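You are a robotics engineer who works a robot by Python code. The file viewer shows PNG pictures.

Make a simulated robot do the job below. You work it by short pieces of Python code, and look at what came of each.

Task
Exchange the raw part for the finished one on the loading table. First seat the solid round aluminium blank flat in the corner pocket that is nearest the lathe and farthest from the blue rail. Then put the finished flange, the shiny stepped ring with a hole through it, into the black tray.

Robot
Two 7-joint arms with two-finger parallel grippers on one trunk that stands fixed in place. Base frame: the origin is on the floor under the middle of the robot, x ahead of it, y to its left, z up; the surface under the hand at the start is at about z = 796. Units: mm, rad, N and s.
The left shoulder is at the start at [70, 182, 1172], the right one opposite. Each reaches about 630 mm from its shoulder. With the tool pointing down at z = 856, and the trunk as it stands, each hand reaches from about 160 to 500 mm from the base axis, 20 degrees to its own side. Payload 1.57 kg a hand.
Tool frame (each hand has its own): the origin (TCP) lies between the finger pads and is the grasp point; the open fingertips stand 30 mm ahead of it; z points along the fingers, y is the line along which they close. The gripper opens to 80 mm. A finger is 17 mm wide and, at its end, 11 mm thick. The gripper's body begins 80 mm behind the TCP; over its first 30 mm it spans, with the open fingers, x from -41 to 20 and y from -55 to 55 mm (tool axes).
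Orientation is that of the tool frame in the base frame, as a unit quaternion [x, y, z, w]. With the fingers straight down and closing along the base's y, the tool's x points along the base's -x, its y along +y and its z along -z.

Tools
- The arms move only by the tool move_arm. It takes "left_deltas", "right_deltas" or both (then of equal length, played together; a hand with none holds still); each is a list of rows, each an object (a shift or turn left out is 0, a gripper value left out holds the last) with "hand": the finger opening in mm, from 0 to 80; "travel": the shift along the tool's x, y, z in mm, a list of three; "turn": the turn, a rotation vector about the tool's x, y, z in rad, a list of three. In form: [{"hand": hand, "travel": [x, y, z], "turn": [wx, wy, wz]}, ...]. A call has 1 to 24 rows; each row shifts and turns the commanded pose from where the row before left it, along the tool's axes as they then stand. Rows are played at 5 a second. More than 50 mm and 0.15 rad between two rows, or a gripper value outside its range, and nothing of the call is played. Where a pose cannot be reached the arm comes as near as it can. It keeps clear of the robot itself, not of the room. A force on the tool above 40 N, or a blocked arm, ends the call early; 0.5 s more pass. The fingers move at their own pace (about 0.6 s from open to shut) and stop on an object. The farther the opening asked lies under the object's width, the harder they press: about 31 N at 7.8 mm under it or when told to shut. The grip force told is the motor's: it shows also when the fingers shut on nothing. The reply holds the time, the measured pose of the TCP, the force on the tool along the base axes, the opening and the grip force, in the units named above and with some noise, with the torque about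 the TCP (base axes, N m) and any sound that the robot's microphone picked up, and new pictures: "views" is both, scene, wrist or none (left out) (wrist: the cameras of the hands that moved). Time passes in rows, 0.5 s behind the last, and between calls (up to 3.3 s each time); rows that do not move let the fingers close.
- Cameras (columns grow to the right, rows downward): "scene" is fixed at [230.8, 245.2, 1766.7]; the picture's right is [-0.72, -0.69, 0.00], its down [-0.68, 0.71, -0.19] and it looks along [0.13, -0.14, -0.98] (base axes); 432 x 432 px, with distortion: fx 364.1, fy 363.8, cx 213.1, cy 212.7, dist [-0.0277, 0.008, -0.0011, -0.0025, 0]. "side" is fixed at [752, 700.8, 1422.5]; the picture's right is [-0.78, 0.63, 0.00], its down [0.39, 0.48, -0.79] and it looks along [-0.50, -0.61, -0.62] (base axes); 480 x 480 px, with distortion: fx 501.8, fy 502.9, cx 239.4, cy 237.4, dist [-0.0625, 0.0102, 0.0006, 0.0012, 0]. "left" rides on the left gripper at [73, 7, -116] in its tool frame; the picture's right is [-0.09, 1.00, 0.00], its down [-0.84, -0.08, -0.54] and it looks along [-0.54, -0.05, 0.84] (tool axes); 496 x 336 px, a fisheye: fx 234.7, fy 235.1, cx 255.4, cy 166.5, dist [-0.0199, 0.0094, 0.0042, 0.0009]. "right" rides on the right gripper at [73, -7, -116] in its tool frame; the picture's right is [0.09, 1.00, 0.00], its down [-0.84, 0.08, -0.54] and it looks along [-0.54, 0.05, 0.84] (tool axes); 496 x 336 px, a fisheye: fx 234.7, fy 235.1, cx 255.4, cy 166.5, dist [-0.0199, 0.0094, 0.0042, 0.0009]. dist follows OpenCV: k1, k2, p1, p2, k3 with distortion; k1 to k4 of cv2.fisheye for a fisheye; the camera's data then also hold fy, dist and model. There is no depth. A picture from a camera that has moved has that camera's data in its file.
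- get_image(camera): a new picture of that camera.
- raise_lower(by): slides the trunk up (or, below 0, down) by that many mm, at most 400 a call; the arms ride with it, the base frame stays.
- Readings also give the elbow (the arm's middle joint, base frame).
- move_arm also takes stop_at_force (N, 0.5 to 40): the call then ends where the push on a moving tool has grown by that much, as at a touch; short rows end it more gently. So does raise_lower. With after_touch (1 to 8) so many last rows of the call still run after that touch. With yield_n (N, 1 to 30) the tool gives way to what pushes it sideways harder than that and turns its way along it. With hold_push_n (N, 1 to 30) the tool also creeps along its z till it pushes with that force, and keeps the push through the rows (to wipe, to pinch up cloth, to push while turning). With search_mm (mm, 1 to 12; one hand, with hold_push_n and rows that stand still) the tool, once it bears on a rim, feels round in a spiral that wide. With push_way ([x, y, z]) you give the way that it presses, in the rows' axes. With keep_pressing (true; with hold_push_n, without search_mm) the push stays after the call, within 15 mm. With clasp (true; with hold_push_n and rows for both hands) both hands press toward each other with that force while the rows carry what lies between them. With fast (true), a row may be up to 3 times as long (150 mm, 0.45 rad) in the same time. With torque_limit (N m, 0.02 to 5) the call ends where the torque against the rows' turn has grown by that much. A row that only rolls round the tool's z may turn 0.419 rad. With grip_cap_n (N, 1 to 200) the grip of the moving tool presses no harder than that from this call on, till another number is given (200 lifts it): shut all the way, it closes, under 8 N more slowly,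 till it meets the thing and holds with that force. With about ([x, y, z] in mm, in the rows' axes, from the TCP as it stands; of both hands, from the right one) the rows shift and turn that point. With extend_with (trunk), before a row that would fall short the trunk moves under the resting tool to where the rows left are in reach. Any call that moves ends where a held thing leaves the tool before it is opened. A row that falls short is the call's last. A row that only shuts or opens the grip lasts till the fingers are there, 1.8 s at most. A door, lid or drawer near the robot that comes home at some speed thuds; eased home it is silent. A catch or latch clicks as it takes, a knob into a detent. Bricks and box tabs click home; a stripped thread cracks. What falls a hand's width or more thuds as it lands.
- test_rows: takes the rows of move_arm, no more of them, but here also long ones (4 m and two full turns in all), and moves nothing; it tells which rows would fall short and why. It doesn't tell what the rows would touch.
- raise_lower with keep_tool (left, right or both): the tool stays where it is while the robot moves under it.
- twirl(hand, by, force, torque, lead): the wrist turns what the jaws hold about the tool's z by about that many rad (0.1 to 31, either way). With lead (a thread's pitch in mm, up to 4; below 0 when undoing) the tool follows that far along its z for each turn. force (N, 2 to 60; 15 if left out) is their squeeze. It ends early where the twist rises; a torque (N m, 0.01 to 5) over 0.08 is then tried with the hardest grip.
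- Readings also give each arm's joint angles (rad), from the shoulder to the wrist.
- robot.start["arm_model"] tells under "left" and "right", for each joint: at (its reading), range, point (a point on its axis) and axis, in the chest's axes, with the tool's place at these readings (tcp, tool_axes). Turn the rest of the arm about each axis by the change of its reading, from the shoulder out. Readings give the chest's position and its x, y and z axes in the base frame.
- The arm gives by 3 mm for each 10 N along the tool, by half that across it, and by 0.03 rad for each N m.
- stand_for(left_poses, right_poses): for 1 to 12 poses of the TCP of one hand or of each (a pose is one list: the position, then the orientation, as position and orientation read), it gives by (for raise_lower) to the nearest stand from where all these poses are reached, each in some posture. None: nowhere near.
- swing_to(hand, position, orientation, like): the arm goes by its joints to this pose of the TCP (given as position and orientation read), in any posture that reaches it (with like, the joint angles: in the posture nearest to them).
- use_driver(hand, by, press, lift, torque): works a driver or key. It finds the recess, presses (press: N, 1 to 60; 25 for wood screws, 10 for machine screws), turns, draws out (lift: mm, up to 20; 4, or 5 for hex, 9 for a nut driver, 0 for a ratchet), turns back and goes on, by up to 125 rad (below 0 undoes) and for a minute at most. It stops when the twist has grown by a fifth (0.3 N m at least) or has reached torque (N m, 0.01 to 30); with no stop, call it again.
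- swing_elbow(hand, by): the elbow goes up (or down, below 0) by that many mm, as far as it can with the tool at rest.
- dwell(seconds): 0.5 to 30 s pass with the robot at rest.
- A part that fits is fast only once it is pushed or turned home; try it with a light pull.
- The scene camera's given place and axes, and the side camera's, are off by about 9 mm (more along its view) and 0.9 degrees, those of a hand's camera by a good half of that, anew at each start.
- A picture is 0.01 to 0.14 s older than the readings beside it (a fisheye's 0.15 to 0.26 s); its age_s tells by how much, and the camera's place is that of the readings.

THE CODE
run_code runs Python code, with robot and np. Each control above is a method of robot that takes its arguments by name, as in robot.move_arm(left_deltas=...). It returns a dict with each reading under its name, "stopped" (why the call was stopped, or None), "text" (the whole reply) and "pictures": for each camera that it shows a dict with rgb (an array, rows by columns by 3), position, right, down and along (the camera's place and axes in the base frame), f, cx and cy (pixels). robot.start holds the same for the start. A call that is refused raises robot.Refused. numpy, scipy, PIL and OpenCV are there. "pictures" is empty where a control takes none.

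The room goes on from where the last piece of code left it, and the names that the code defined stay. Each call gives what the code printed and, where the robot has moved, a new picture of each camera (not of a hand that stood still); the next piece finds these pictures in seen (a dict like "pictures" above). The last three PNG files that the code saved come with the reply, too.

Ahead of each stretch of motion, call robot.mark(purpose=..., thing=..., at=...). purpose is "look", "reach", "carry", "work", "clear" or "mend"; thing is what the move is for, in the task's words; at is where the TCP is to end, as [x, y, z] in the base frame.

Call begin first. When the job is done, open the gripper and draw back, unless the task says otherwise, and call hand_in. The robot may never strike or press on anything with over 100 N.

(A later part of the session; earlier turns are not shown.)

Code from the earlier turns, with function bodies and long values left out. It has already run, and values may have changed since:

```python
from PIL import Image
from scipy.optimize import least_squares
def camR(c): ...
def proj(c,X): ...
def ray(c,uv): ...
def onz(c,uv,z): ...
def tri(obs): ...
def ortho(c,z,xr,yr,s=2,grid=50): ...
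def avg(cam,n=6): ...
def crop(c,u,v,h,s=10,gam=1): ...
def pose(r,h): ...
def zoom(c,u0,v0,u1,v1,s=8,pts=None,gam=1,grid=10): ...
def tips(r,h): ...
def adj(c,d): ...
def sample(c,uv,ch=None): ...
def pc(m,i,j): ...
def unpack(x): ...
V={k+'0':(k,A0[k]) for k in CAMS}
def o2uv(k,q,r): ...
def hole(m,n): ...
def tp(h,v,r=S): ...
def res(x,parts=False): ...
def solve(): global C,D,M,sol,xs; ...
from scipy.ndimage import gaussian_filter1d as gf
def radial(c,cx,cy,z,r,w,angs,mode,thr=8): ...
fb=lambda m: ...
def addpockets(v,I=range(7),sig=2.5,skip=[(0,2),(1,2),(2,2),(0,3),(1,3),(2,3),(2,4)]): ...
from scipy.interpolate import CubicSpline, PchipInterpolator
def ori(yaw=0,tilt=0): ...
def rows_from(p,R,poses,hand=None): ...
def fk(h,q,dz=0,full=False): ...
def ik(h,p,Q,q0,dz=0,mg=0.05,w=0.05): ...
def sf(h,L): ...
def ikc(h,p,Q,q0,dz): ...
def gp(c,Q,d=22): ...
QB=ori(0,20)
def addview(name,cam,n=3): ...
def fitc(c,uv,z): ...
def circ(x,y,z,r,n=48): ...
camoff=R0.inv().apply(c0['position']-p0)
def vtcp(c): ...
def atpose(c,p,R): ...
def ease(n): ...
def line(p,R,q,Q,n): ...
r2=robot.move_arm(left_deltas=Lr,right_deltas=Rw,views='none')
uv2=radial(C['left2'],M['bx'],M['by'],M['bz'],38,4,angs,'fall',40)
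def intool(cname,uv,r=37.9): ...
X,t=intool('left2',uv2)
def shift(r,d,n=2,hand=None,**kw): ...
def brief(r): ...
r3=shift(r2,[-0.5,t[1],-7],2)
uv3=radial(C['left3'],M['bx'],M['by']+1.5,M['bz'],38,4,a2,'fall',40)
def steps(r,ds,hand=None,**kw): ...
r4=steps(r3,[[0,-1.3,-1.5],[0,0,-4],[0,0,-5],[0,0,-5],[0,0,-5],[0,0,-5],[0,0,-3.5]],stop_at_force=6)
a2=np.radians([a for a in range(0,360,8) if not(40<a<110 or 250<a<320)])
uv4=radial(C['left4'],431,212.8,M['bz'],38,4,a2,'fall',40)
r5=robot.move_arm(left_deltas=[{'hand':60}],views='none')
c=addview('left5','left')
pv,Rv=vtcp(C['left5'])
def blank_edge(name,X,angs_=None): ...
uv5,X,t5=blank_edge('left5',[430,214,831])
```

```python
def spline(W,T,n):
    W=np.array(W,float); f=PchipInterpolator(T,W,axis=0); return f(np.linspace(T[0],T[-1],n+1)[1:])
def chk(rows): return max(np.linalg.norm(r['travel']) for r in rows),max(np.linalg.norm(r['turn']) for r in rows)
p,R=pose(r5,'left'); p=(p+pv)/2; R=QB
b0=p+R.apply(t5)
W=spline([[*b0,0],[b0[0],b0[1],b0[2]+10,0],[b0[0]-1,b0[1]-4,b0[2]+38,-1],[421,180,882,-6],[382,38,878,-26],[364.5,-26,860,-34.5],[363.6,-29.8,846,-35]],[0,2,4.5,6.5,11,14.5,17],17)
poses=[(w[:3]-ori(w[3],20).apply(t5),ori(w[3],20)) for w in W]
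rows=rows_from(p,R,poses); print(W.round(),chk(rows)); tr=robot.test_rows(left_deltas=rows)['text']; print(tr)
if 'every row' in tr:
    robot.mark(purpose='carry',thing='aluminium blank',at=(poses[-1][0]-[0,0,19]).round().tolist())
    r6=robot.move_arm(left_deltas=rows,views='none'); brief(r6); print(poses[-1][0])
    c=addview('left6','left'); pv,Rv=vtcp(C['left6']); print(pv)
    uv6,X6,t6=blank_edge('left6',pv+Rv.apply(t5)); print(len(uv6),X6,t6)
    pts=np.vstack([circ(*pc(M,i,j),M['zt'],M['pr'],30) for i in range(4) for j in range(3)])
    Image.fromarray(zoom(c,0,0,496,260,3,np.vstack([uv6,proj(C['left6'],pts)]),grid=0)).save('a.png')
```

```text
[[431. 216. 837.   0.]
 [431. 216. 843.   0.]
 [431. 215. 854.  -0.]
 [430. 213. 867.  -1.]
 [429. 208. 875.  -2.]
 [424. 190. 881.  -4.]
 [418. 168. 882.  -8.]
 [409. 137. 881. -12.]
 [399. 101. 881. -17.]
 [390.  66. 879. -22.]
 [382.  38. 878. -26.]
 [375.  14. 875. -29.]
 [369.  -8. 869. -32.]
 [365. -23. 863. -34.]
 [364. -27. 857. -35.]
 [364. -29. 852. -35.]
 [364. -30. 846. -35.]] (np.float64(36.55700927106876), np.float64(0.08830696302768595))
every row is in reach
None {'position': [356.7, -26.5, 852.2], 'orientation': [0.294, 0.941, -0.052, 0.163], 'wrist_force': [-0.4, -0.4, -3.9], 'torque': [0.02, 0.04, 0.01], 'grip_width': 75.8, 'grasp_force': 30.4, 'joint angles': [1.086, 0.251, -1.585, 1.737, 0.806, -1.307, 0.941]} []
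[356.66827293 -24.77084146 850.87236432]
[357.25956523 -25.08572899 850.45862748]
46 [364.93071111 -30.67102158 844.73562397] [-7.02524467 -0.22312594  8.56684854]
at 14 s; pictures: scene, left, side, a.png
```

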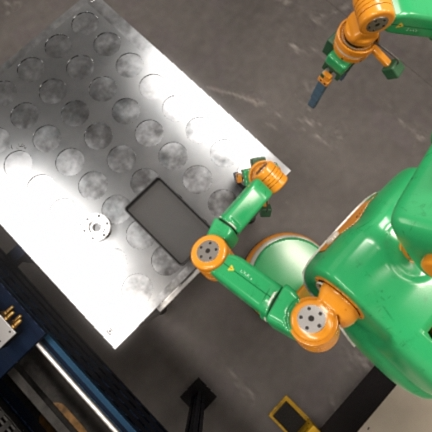

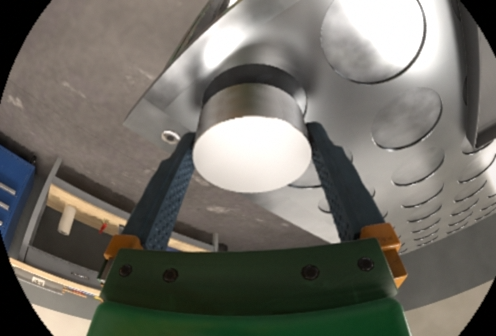

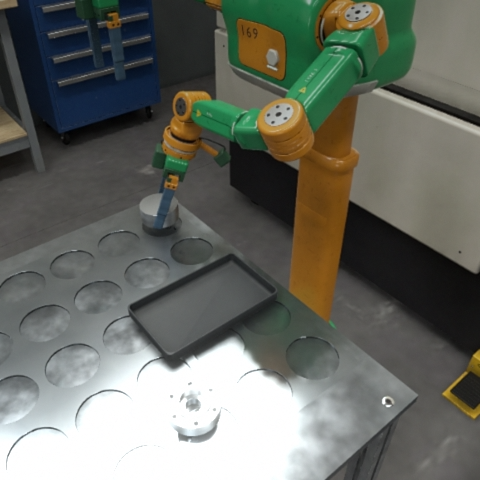

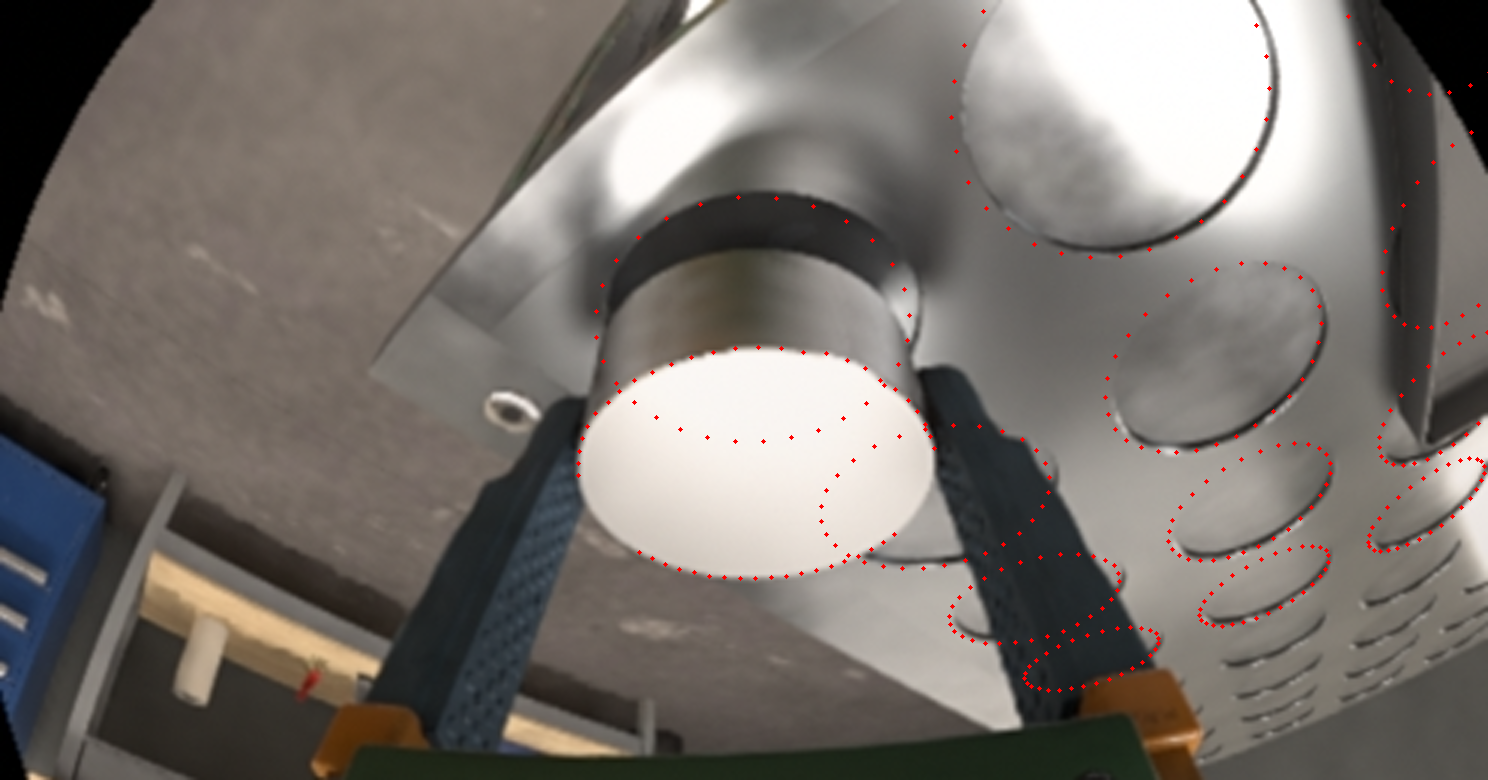

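```python
def gradedge(c,cx,cy,z,r,w,angs,sign=0,thr=1.0):
    out=[];rs=np.arange(r-w,r+w+.01,.1)
    for a in angs:
        uv=proj(c,np.c_[cx+rs*np.cos(a),cy+rs*np.sin(a),np.full(len(rs),z)])
        h_,w_=c['rgb'].shape[:2]
        if uv.min()<2 or uv[:,0].max()>w_-3 or uv[:,1].max()>h_-3: continue
        g=gf(sample(c,uv),3,order=1,mode='nearest')*10; g=np.abs(g) if sign==0 else g*sign; k=g.argmax()
        if g[k]>thr and 4<k<len(g)-5: out.append(uv[k])
    return np.array(out).reshape(-1,2)
def refine(name,extra=[],cells=None,w=6):
    c0=adj(V[name][1],D[V[name][0]]); d=np.zeros(6)
    for ww in (w,3.5):
        obs=list(extra)
        for i,j in cells:
            uv=radial(adj(c0,d),*pc(M,i,j),M['zt']-1.3,M['pr'],ww,np.radians(np.arange(0,360,6)),'ridge',15)
            if len(uv)>3: obs.append(((*pc(M,i,j),M['zt']-1.3,M['pr']),uv))
        def f(d):
            c=adj(c0,d); R=[d[:3]/2,d[3:]/0.008]
            for (a,b,z,r),uv in obs: X=onz(c,uv,z); R.append((np.hypot(X[:,0]-a,X[:,1]-b)-r)/(np.linalg.norm(X-c['position'],axis=1)/200))
            return np.concatenate(R)
        s=least_squares(f,d,loss='soft_l1',f_scale=.7); d=s.x
    print('refine',d[:3].round(2),np.degrees(d[3:]).round(2),'rms',s.fun.std().round(2),len(s.fun)); C[name]=adj(c0,d)
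def fit3d(c,top,bot,X0,h=34.,rt=37.9,rb=38.0):
    def f(x):
        n=np.array([x[3],x[4],1.]); n/=np.linalg.norm(n); R=[[(x[5]-h)/2]]
        for uv,cen,r in ((top,x[:3],rt),(bot,x[:3]-x[5]*n,rb)):
            if len(uv)==0: continue
            Dv=ray(c,uv); t=((cen-c['position'])@n)/(Dv@n); R.append((np.linalg.norm(c['position']+Dv*t[:,None]-cen,axis=1)-r)/.3)
        return np.concatenate(R)
    s=least_squares(f,np.r_[X0,0,0,h],loss='soft_l1'); x=s.x; n=np.array([x[3],x[4],1.])
    return dict(top=x[:3].round(2),bot=(x[:3]-x[5]*n).round(2),tilt=np.degrees(x[3:5]).round(2),h=x[5].round(1),rms=(s.fun.std()*.3).round(2))
yaw=np.radians(-35)
rim=gradedge(C['left6'],363.3,-27,M['zt'],40.5,4,yaw+np.radians(np.arange(125,245,5)),+1,4)
refine('left6',[((*pc(M,0,0),M['zt'],M['pr']),rim)],[(0,1),(1,1),(2,1),(1,0),(3,1),(2,2)])
print('rim fit',fitc(C['left6'],rim,M['zt']))
X6,t6=intool('left6',uv6); print(X6,t6)
bot=gradedge(C['left6'],X6[0],X6[1],X6[2]-34,38,4,yaw+np.radians(np.arange(125,240,5)),0,3)
print(fit3d(C['left6'],uv6,bot,X6)); print(fit3d(C['left5'],uv5,[],X)); pv,Rv=vtcp(C['left6']); print(pv,(Rv*ori(-35,20).inv()).as_rotvec())
pts=np.vstack([circ(*pc(M,i,j),M['zt'],M['pr'],30) for i in range(4) for j in range(1,3)])
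Image.fromarray(zoom(c,170,0,450,200,5,np.vstack([uv6,rim,bot,proj(C['left6'],pts)]),grid=0)).save('a.png')
s6=addview('side6','side')
Image.fromarray(zoom(s6,125,180,205,250,12,proj(C['side6'],np.vstack([circ(*X6,38,20),circ(*pc(M,0,0),M['zt'],M['pr'],20)])),.7)).save('b.png')
```

```text
refine [-2.97  0.9   0.61] [ 0.14 -0.12 -0.01] rms 0.31 145
rim fit (array([363.70515249, -29.81657723,  40.5122299 ]), np.float64(0.11970142514611767))
[364.06459003 -33.42007578 845.47190443] [-6.92242282 -0.19334982  8.34120419]
{'top': array([364.16, -33.41, 845.41]), 'bot': array([364.09, -33.55, 813.49]), 'tilt': array([0.12, 0.25]), 'h': np.float64(31.9), 'rms': np.float64(0.18)}
{'top': array([431.62, 215.24, 831.24]), 'bot': array([432.06, 215.42, 797.24]), 'tilt': array([-0.75, -0.29]), 'h': np.float64(34.0), 'rms': np.float64(0.18)}
[356.49435733 -27.9656563  850.99222093] [0.00307943 0.00434383 0.0072013 ]
at 14 s; pictures: a.png, b.png
```

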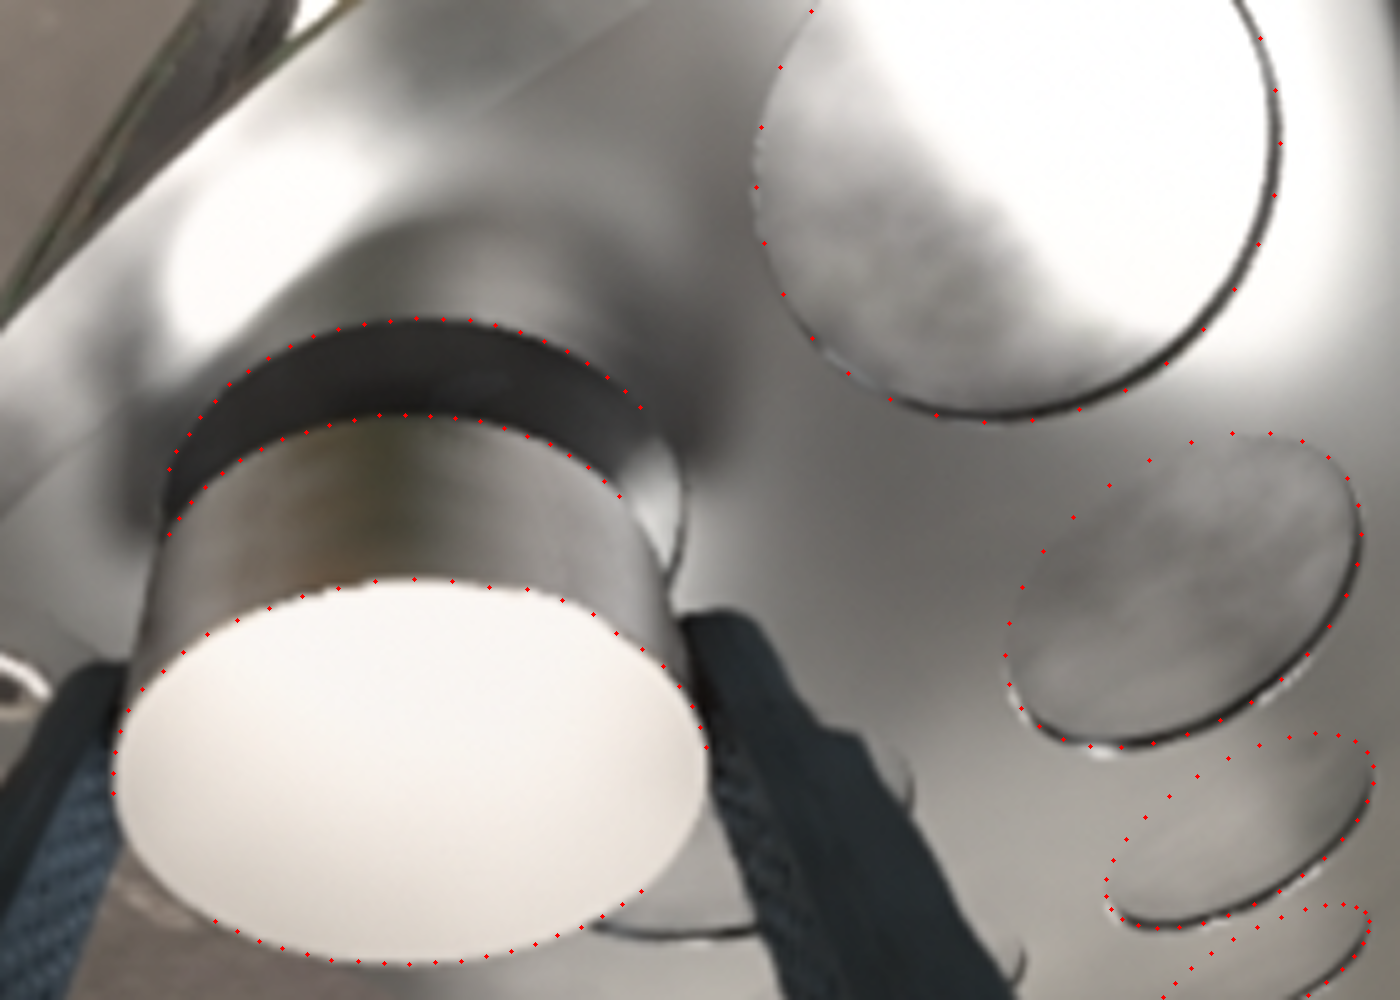

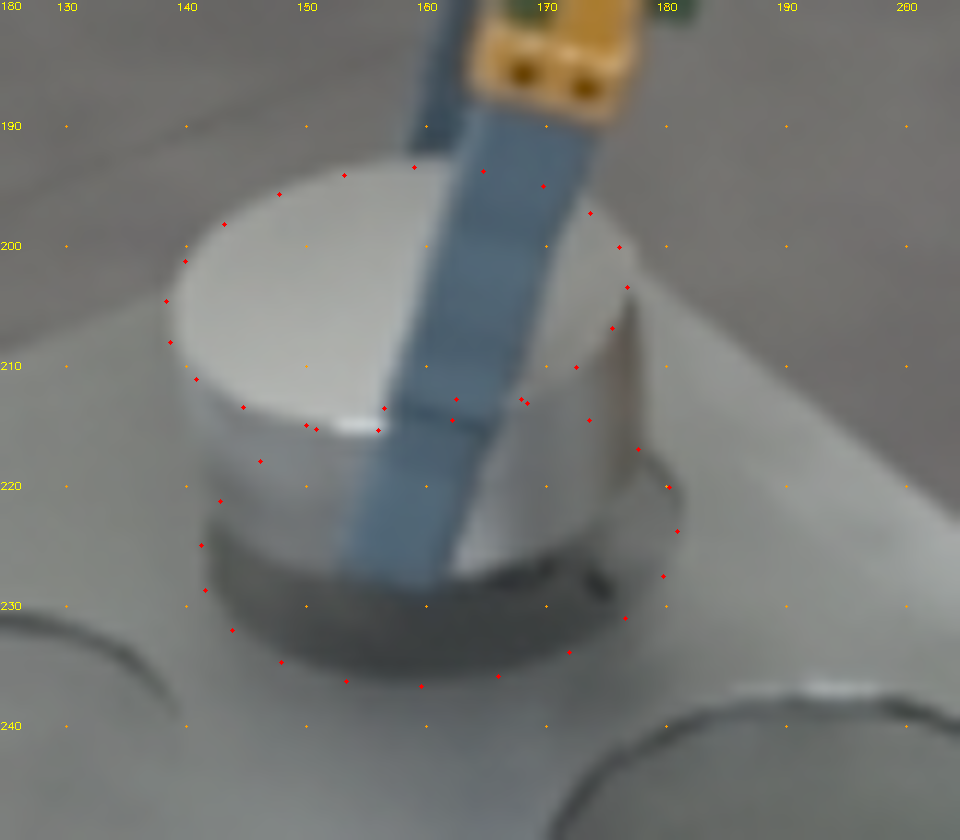

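```python
r7=shift(r6,[-0.3,3.3,-12.5],3); brief(r7)
def overpocket(name):
    c=addview(name,'left')
    refine(name,[],[(0,1),(1,1),(2,1),(1,0),(3,1),(2,2)])
    rim=gradedge(C[name],*pc(M,0,0),M['zt'],41,1.5,yaw+np.radians(np.arange(115,250,5)),+1,4)
    refine(name,[((*pc(M,0,0),M['zt'],M['pr']),rim)] if len(rim) else [],[(0,1),(1,1),(2,1),(1,0),(3,1),(2,2)])
    pv,Rv=vtcp(C[name]); uv,X,t=blank_edge(name,pv+Rv.apply(t6)); print('tcp',pv,'in tool',t)
    print(fit3d(C[name],uv,bot,X),pc(M,0,0))
    Image.fromarray(zoom(c,175,55,335,200,8,np.vstack([uv,rim,bot]),grid=0)).save('a.png')
overpocket('left7')
```

```text
None {'position': [356.1, -23.3, 838.6], 'orientation': [0.294, 0.941, -0.052, 0.163], 'wrist_force': [0.5, 1.0, -4.2], 'torque': [0.01, 0.01, -0.03], 'grip_width': 75.8, 'grasp_force': 30.6, 'joint angles': [1.056, 0.26, -1.6, 1.709, 0.778, -1.269, 0.929]} []
refine [-0.05  1.15 -0.86] [ 0.27 -0.05  0.01] rms 0.3 117
refine [-0.07  1.06 -0.98] [ 0.28 -0.03 -0.02] rms 0.27 145
tcp [356.60461428 -24.04253619 838.88272738] in tool [-6.87602745 -0.18678612  8.31964244]
{'top': array([364.25, -29.49, 833.25]), 'bot': array([364.23, -29.6 , 801.36]), 'tilt': array([0.03, 0.19]), 'h': np.float64(31.9), 'rms': np.float64(0.18)} [363.56259392 -29.81534372]
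at 15 s; pictures: scene, left, side, a.png
```

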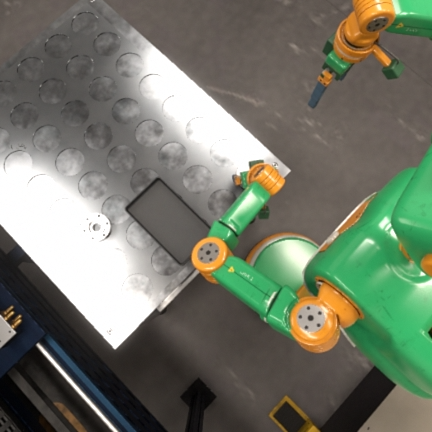

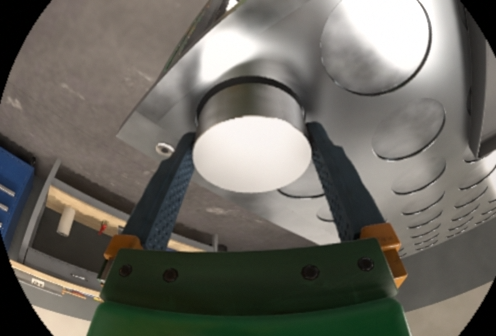

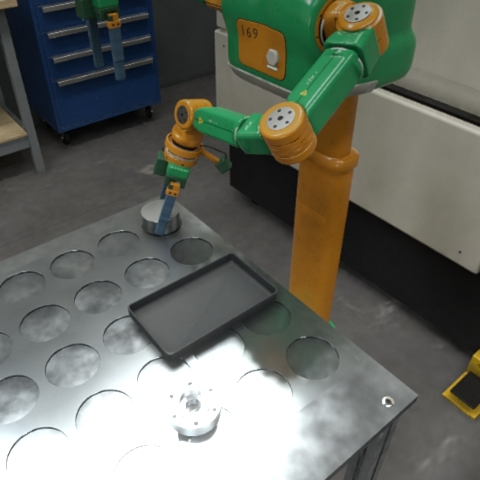

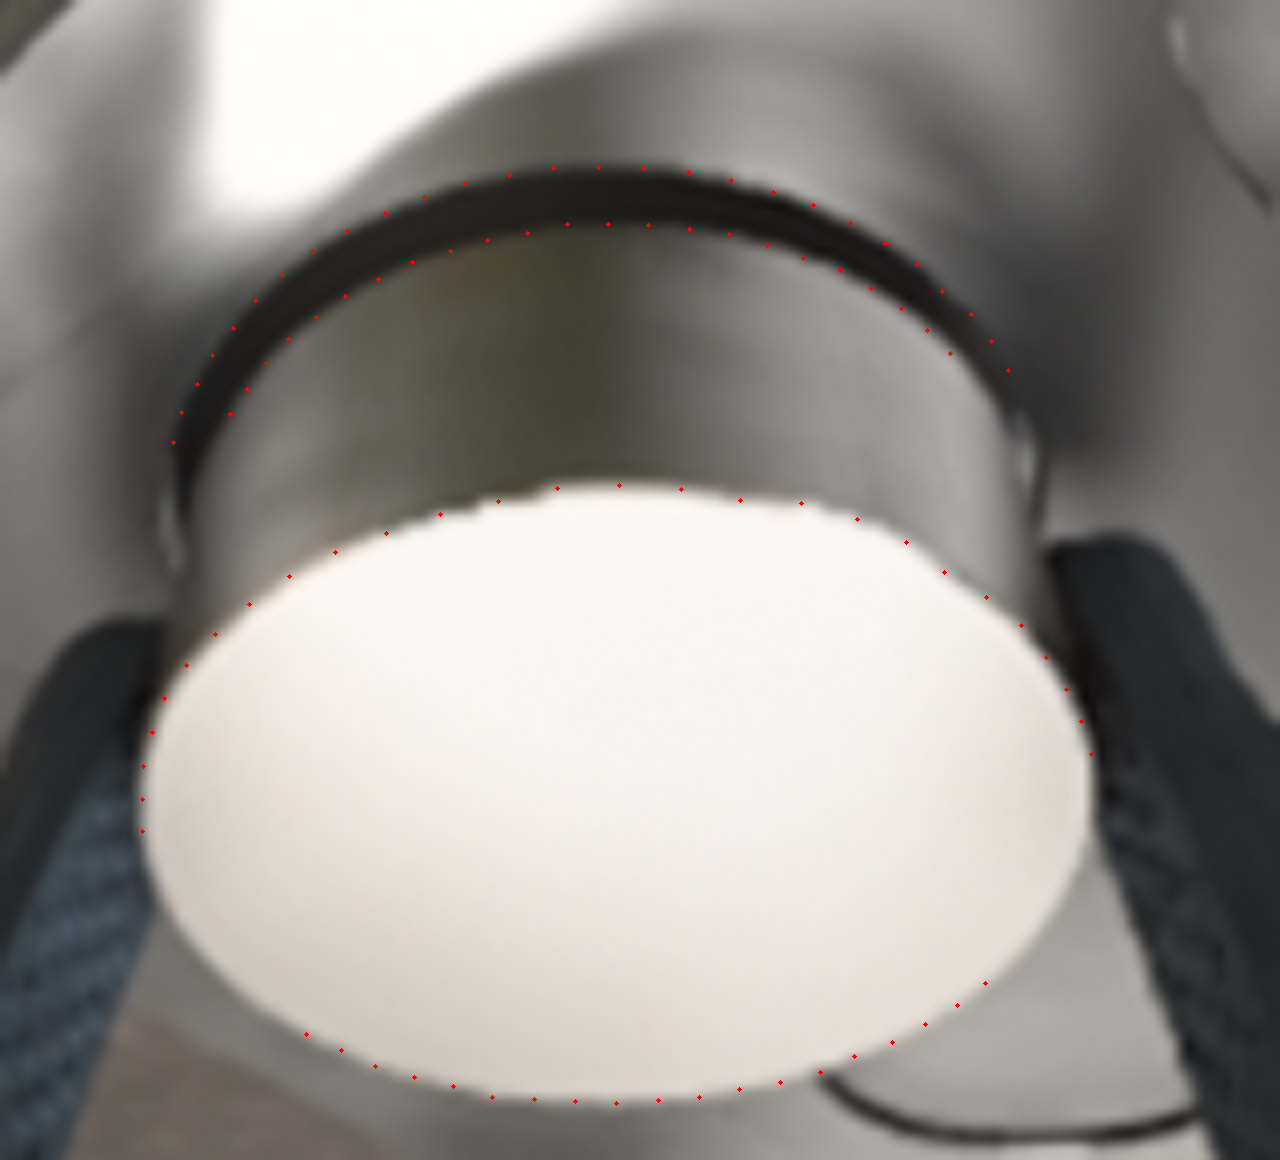

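```python
r8=steps(r7,[[-0.4,-0.1,-2.5],[0,0,-2],[0,0,-1.5],[0,0,-1],[0,0,-1],[0,0,-1],[0,0,-1],[0,0,-1]],stop_at_force=5); brief(r8)
overpocket('left8')
```

```text
stopped in row 7 (left hand): the force on the tool changed by as much as was asked; the commanded pose now lies on the row's line, as far along as the tool got {'position': [355.9, -22.9, 831.1], 'orientation': [0.298, 0.939, -0.054, 0.166], 'wrist_force': [0.3, -0.3, -2.0], 'torque': [0.07, -0.03, 0.02], 'grip_width': 75.8, 'grasp_force': 31.2, 'joint angles': [1.037, 0.262, -1.613, 1.7, 0.754, -1.246, 0.923]} []
refine [-0.56  1.13 -0.02] [ 0.04 -0.14  0.13] rms 0.29 116
refine [-0.55  1.09  0.06] [ 0.05 -0.15  0.12] rms 0.29 143
tcp [354.98315757 -24.04298463 830.9288704 ] in tool [-6.69410835 -0.17077183  7.91880746]
{'top': array([362.63, -29.59, 825.31]), 'bot': array([362.74, -29.8 , 793.4 ]), 'tilt': array([-0.21,  0.38]), 'h': np.float64(31.9), 'rms': np.float64(0.19)} [363.56259392 -29.81534372]
at 17 s; pictures: scene, left, side, a.png
```

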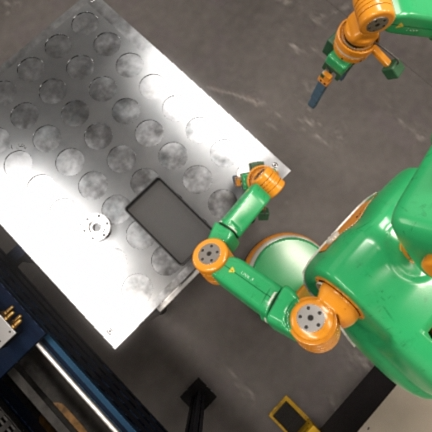

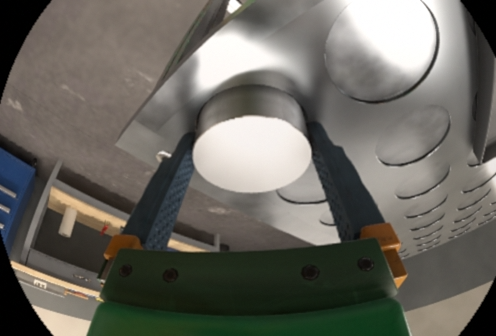

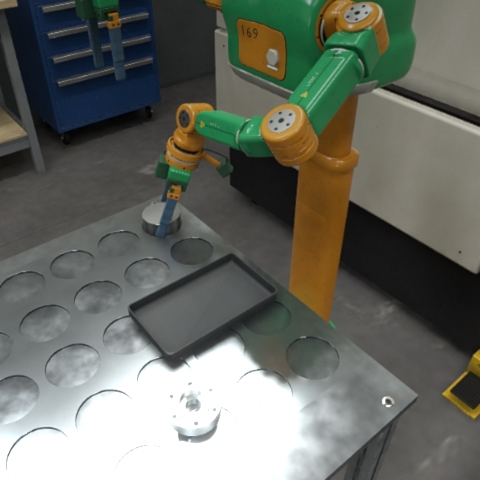

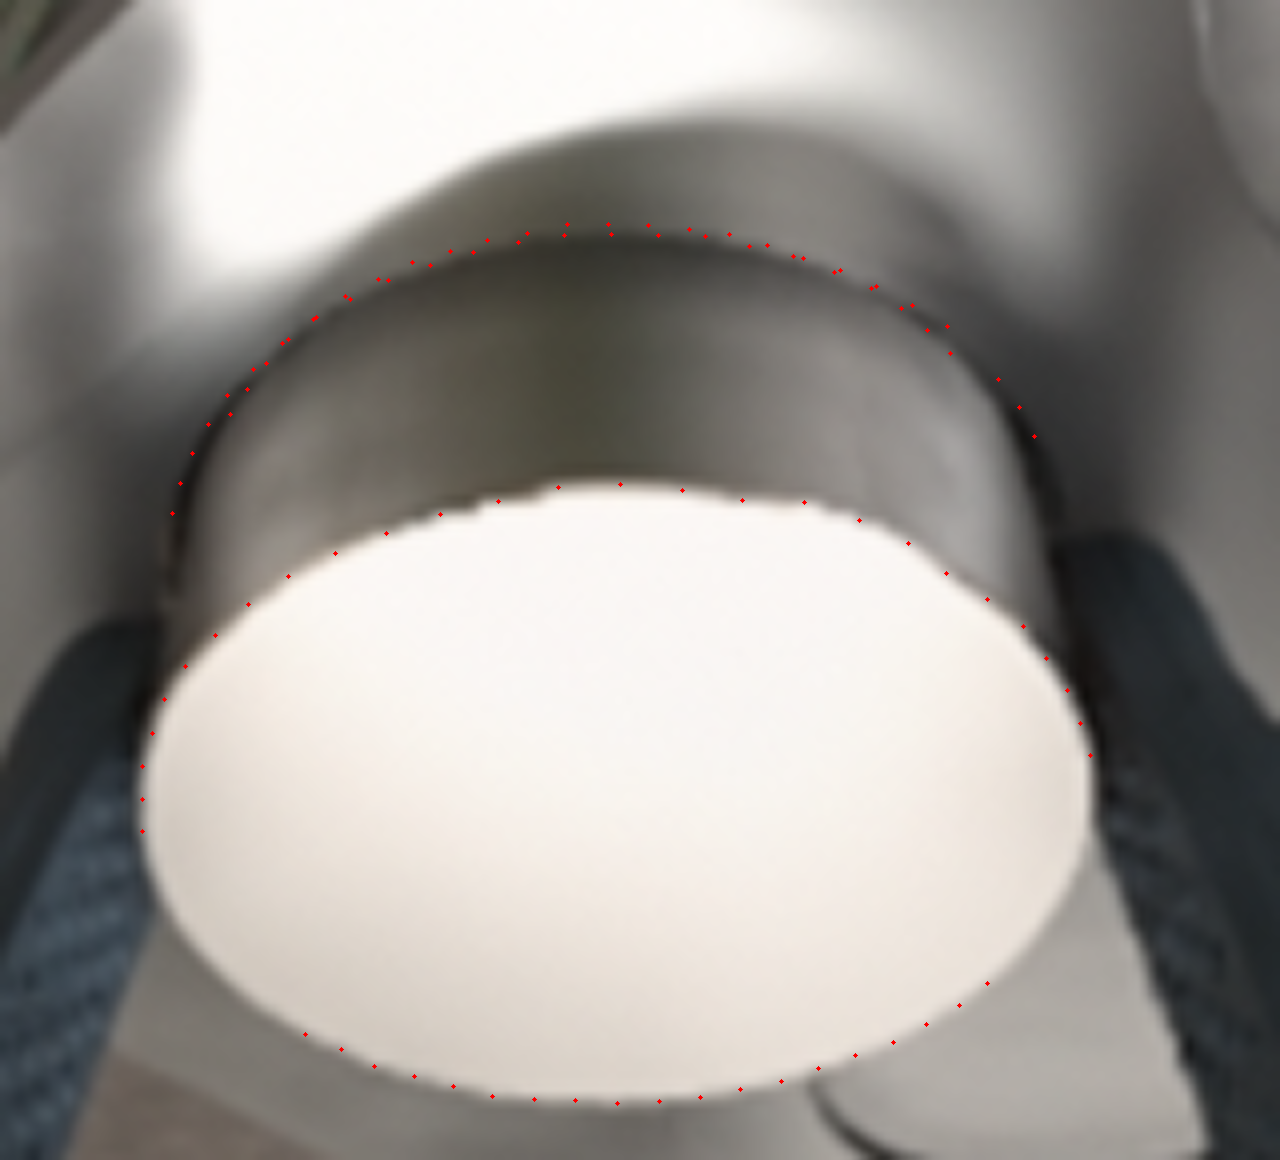

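```python
def flange_tcp(cx,cy,zlow,yaw,t):
    Q=ori(yaw,t); return np.array([cx,cy,zlow])-Q.apply([8.5,0,30]),Q
p,R=pose(r8,'left')
for t in (40,45,48):
    F,QF=flange_tcp(M['fx'],M['fy'],800.5,20,t); T_,QT=flange_tcp(450,211,803,0,t)
    L=[(p+[-10,7,55],R),(F+[-20,-7,55],QF),(F,QF),(F+[0,0,45],QF),(T_+[0,0,40],QT),(T_,QT)]
    print(t,F.round(1),robot.test_rows(left_deltas=rows_from(p,R,L))['text'])
    for dz in (0,-50,-80):
        print('   ',dz,[(ikc('left',a,b,np.array([1.1,.9,-1.2,1.2,.8,-.9,.8]),dz)[0].round(2).tolist()) for a,b in ((F,QF),(T_,QT))])
```

```text
40 [544.1 357.2 828.9] every row is in reach
    0 [[0.86, 0.54, -0.78, 0.63, 0.63, -0.64, 0.47], [0.6, 0.92, -1.16, 1.81, 0.29, -0.93, 1.14]]
    -50 [[1.03, 0.77, -1.18, 0.96, 0.8, -0.77, 0.73], [0.64, 0.98, -1.04, 1.98, 0.43, -1.09, 1.05]]
    -80 [[1.0, 0.79, -0.99, 1.07, 0.74, -0.92, 0.67], [0.8, 1.05, -1.13, 2.06, 0.53, -1.14, 1.09]]
45 [541.8 356.3 827.7] every row is in reach
    0 [[0.86, 0.65, -1.09, 0.78, 0.56, -0.54, 0.84], [0.49, 0.92, -1.1, 1.83, 0.11, -0.88, 1.22]]
    -50 [[0.99, 0.82, -1.24, 1.08, 0.64, -0.7, 0.95], [0.63, 1.03, -1.13, 2.02, 0.26, -1.02, 1.21]]
    -80 [[1.02, 0.88, -1.18, 1.19, 0.67, -0.81, 0.91], [0.62, 1.05, -1.0, 2.11, 0.36, -1.11, 1.12]]
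48 [540.5 355.9 826.9] every row is in reach
    0 [[0.77, 0.65, -0.95, 0.84, 0.38, -0.53, 0.91], [0.59, 0.95, -1.3, 1.83, -0.03, -0.86, 1.43]]
    -50 [[0.93, 0.84, -1.2, 1.13, 0.51, -0.68, 1.05], [0.49, 1.01, -1.02, 2.04, 0.15, -1.0, 1.21]]
    -80 [[1.01, 0.91, -1.24, 1.24, 0.58, -0.76, 1.04], [0.48, 1.03, -0.9, 2.13, 0.26, -1.09, 1.12]]
at 17 s; pictures: scene, side
```

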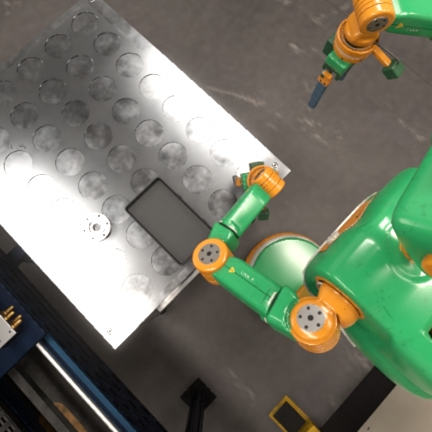

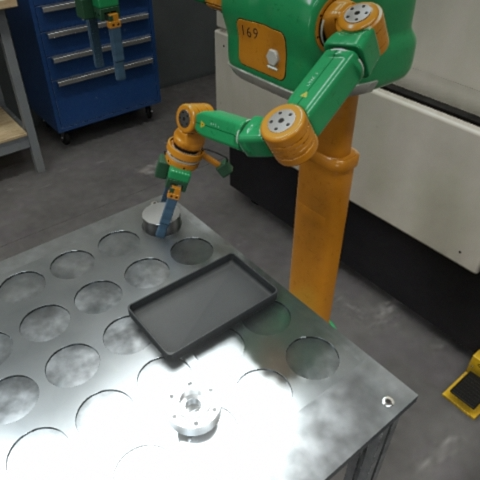

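```python
p,R=pose(r8,'left')
robot.mark(purpose='clear',thing='aluminium blank',at=(p+R.apply([0,0,-55])).round().tolist())
r9=robot.move_arm(left_deltas=[{'hand':80}]+[{'travel':[0,0,-d]} for d in (5,10,18,22)],views='none'); brief(r9)
c=addview('left9','left'); refine('left9',[],[(0,1),(1,1),(2,1),(1,0),(2,0),(3,1),(2,2)])
uv9,X9,t9=blank_edge('left9',[363,-30,825.5],np.radians(np.arange(0,360,8))); print(X9,fit3d(C['left9'],uv9,[],X9,32))
Image.fromarray(zoom(c,175,30,335,170,8,np.vstack([uv9,proj(C['left9'],circ(*pc(M,0,0),M['zt'],M['pr'],24))]),grid=0)).save('a.png')
```

```text
None {'position': [339.7, -12.2, 885.0], 'orientation': [0.298, 0.939, -0.054, 0.166], 'wrist_force': [-1.0, 0.7, -0.6], 'torque': [0.02, 0.06, 0.03], 'grip_width': 80.3, 'grasp_force': 0.0, 'joint angles': [1.126, 0.333, -1.532, 1.946, 0.846, -1.428, 0.993]} []
refine [-1.71 -0.41 -0.19] [ 0.24 -0.06 -0.01] rms 0.25 155
[362.16351464 -28.6455523  826.23948263] {'top': array([362.05, -28.56, 826.42]), 'bot': array([362.02, -28.48, 794.42]), 'tilt': array([ 0.06, -0.14]), 'h': np.float64(32.0), 'rms': np.float64(0.36)}
at 18 s; pictures: scene, left, side, a.png
```

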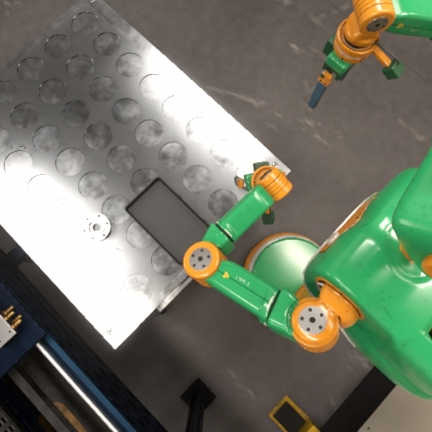

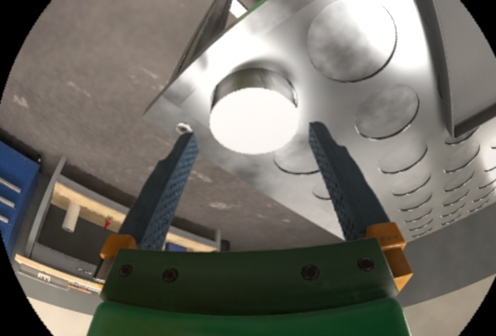

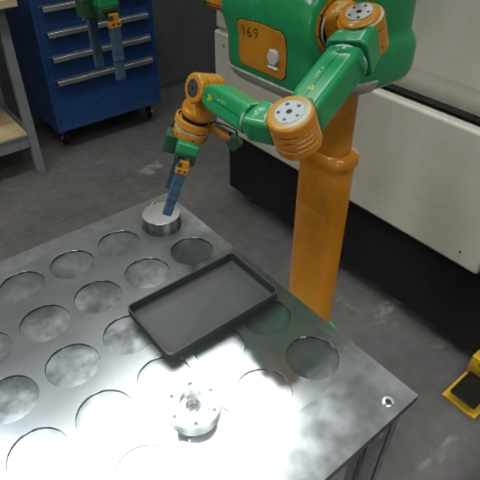

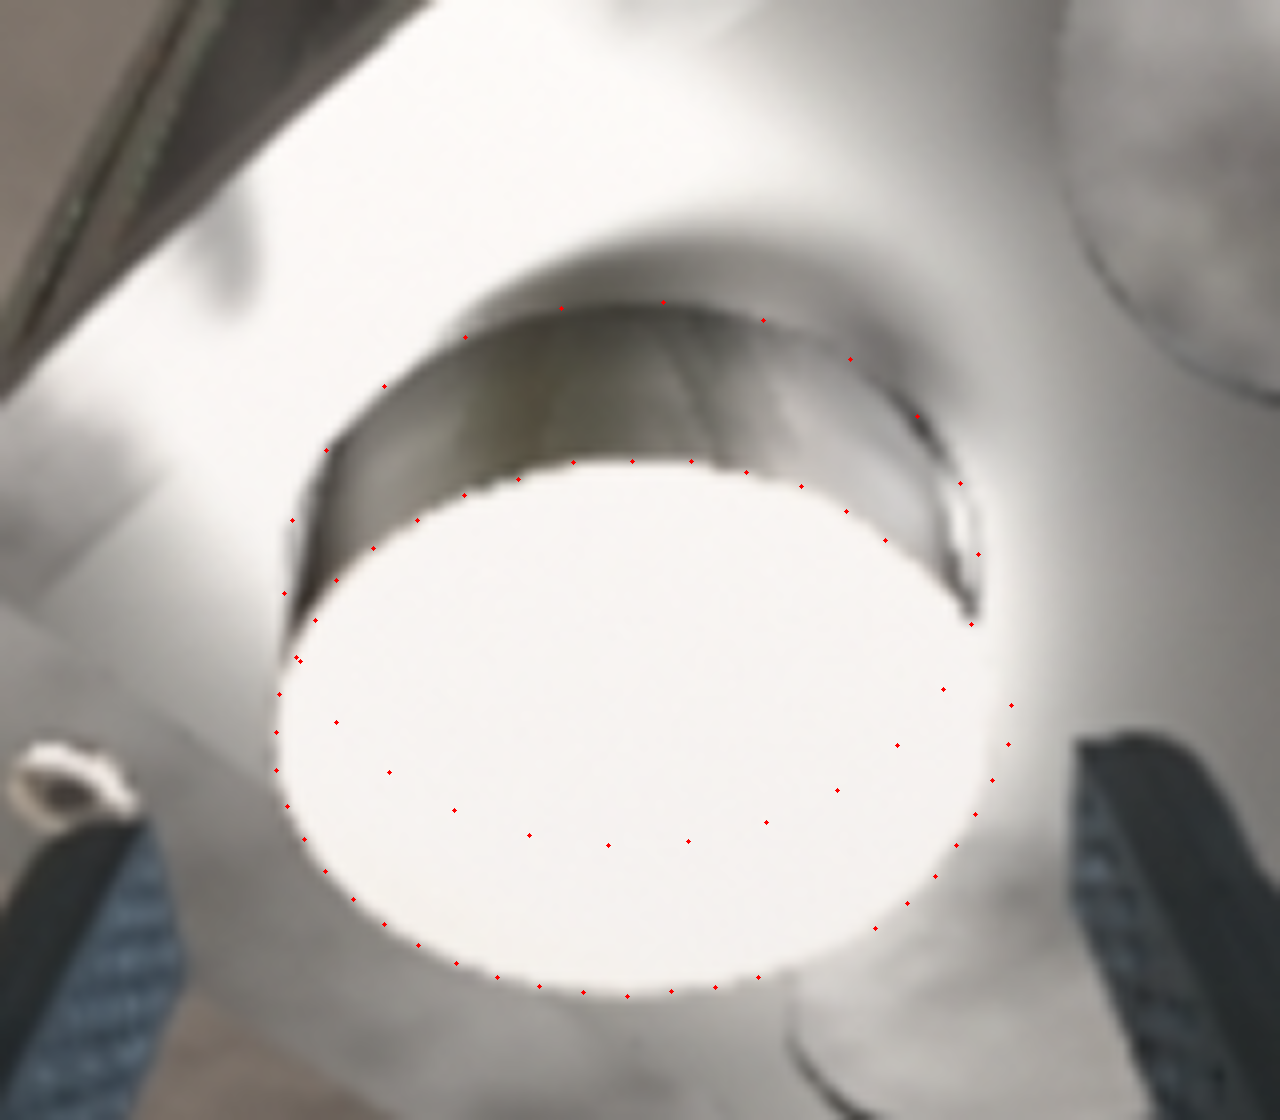

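```python
F,QF=flange_tcp(M['fx'],M['fy'],800.5,20,45)
pre=F+QF.apply([0,0,-25])+[0,0,12]
p,R=pose(r9,'left'); n=14
poses=[(q+[0,0,22*np.sin(np.pi*s)],ori(-35+55*s,20+25*s)) for (q,_),s in zip(line(p,R,pre,QF,n),ease(n))]
rows=rows_from(p,R,poses); print(pre,chk(rows)); tr=robot.test_rows(left_deltas=rows)['text']; print(tr)
if 'every row' in tr:
    robot.mark(purpose='reach',thing='finished flange',at=F.round().tolist())
    r10=robot.move_arm(left_deltas=rows,views='none'); brief(r10); print(QF.as_quat())
    c=addview('left10','left'); pv,Rv=vtcp(C['left10']); print(pv)
    pts=np.vstack([circ(M['fx'],M['fy'],M['fz'],37.5,36),[hole(M,n) for n in range(6)]]+[circ(*pc(M,i,j),M['zt'],M['pr'],30) for i in range(1,4) for j in range(3,5)])
    Image.fromarray(zoom(c,160,30,350,180,7,proj(C['left10'],pts),grid=0)).save('a.png')
```

```text
[525.21037891 350.28599142 857.40128061] (np.float64(43.530303941436046), np.float64(0.1121993142706562))
every row is in reach
None {'position': [526.8, 349.5, 857.1], 'orientation': [-0.161, 0.91, 0.07, 0.376], 'wrist_force': [0.5, 0.3, 0.5], 'torque': [-0.01, 0.03, -0.01], 'grip_width': 80.3, 'grasp_force': 0.1, 'joint angles': [0.958, 0.871, -1.344, 1.187, 0.52, -0.691, 1.159]} []
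[-0.16043     0.90984373  0.06645228  0.37686961]
[528.64349025 348.42296231 856.84330734]
at 22 s; pictures: scene, left, side, a.png
```

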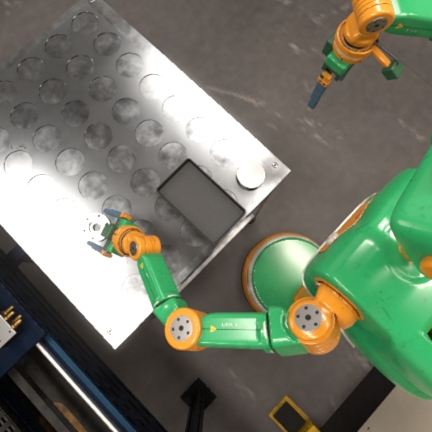

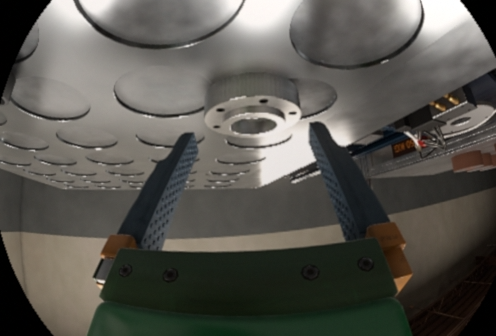

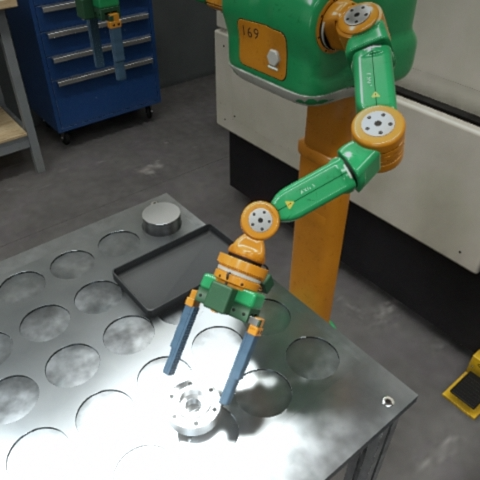

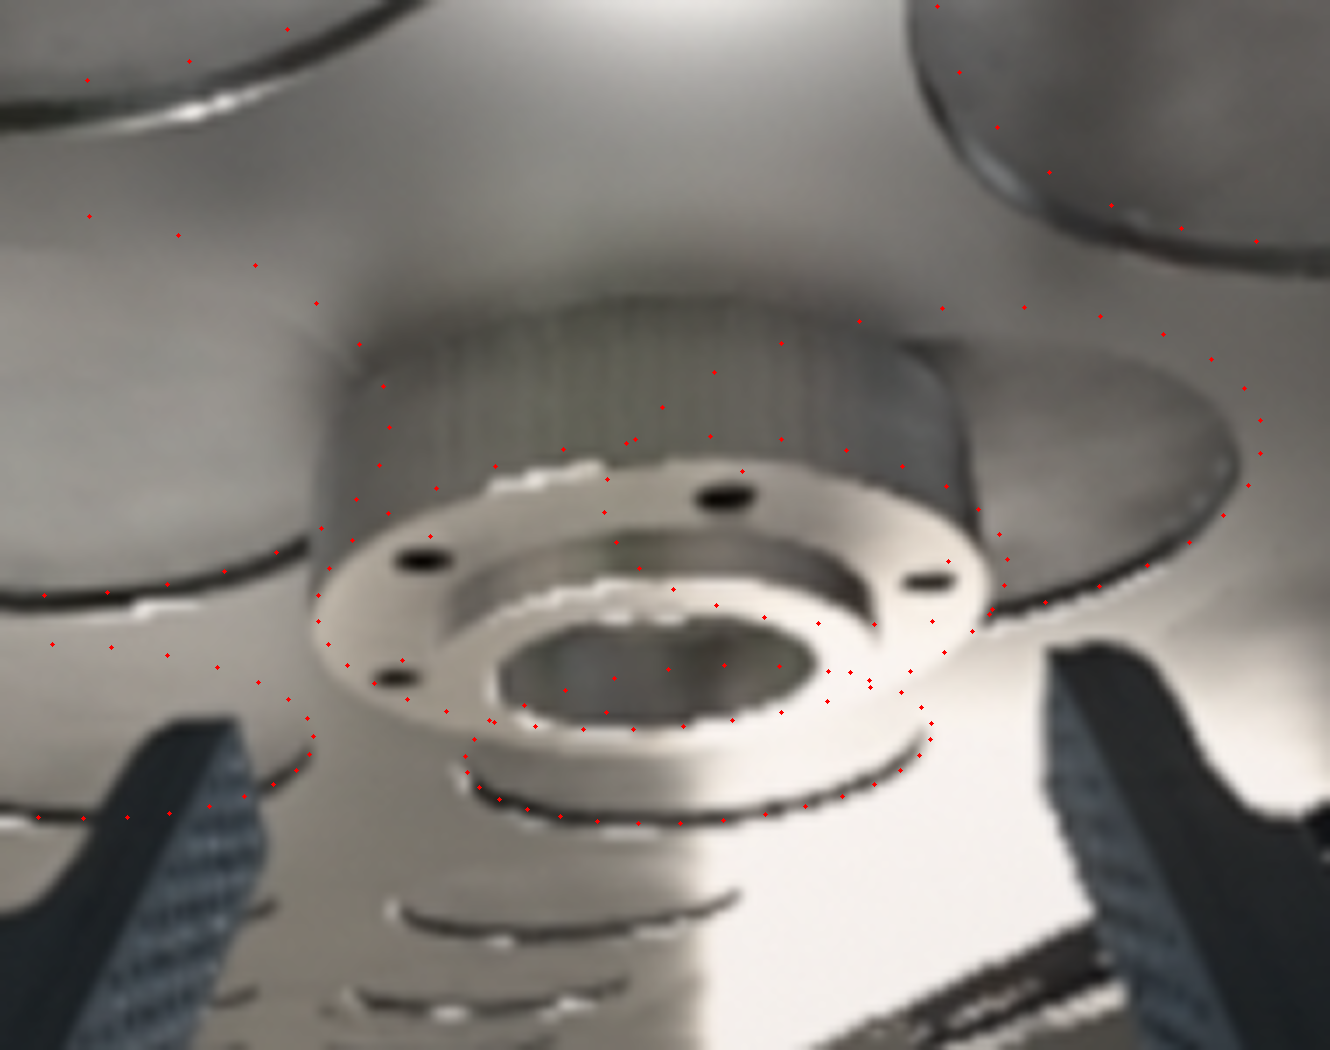

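```python
print(r10['text'])
for q,Q in poses:
    tp_=q+Q.apply([[x,y,30] for x in(-8.5,8.5) for y in(-51,51)]); print(q.round(),'lowest tip',tp_[:,2].min().round(),'camera',(q+Q.apply(camoff)).round())
addview('scene10','scene'); addview('side10','side'); addview('right10','right')
Image.fromarray(ortho(C['scene10'],815,(250,620),(-100,420),2.4,50)).save('a.png')
Image.fromarray(ortho(C['side10'],815,(250,620),(-100,420),2.4,50)).save('b.png')
Image.fromarray(zoom(C['right10'],280,30,496,240,5,grid=0)).save('c.png')
```

```text
time_s: 21.9
left_position: [526.8, 349.5, 857.1]
left_orientation: [-0.161, 0.91, 0.07, 0.376]
left_wrist_force: [0.5, 0.3, 0.5]
left_torque: [-0.01, 0.03, -0.01]
left_grip_width: 80.3
left_grasp_force: 0.1
left_joint angles: [0.958, 0.871, -1.344, 1.187, 0.52, -0.691, 1.159]
left_elbow: [201.1, 335.2, 1086.1]
right_position: [344.2, -204.7, 1088.0]
right_orientation: [-0.001, 1.0, 0.0, -0.001]
right_wrist_force: [0.0, 0.2, -0.2]
right_torque: [-0.01, 0.0, -0.01]
right_grip_width: 79.7
right_grasp_force: 0.0
right_joint angles: [1.972, 0.925, -1.524, 1.78, -1.25, 1.874, -2.232]
right_elbow: [207.7, -341.8, 1230.6]
left joints allow a turn about the tool's z of: [5.061, -5.061]
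trunk travel left (down, up): [-810.0, 130.0]
chest position: [3.6, 0.2, 1172.8]
chest axes: [[1.0, 0.0, -0.0029], [0.0, 1.0, -0.0004], [0.0029, 0.0004, 1.0]]
[342.  -7. 886.] lowest tip 855.0 camera [259.  62. 971.]
[350.   8. 887.] lowest tip 856.0 camera [263.  74. 971.]
[362.  31. 890.] lowest tip 859.0 camera [268.  93. 970.]
[376.  60. 892.] lowest tip 862.0 camera [276. 115. 969.]
[394.  93. 894.] lowest tip 864.0 camera [286. 141. 966.]
[413. 130. 895.] lowest tip 865.0 camera [298. 168. 962.]
[432. 169. 893.] lowest tip 863.0 camera [311. 195. 954.]
[452. 208. 889.] lowest tip 860.0 camera [326. 221. 944.]
[471. 245. 883.] lowest tip 854.0 camera [342. 246. 933.]
[488. 278. 876.] lowest tip 847.0 camera [358. 268. 920.]
[503. 307. 869.] lowest tip 841.0 camera [373. 286. 908.]
[515. 330. 863.] lowest tip 835.0 camera [385. 301. 899.]
[523. 345. 859.] lowest tip 831.0 camera [393. 310. 893.]
[525. 350. 857.] lowest tip 830.0 camera [396. 314. 890.]
at 22 s; pictures: a.png, b.png, c.png
```

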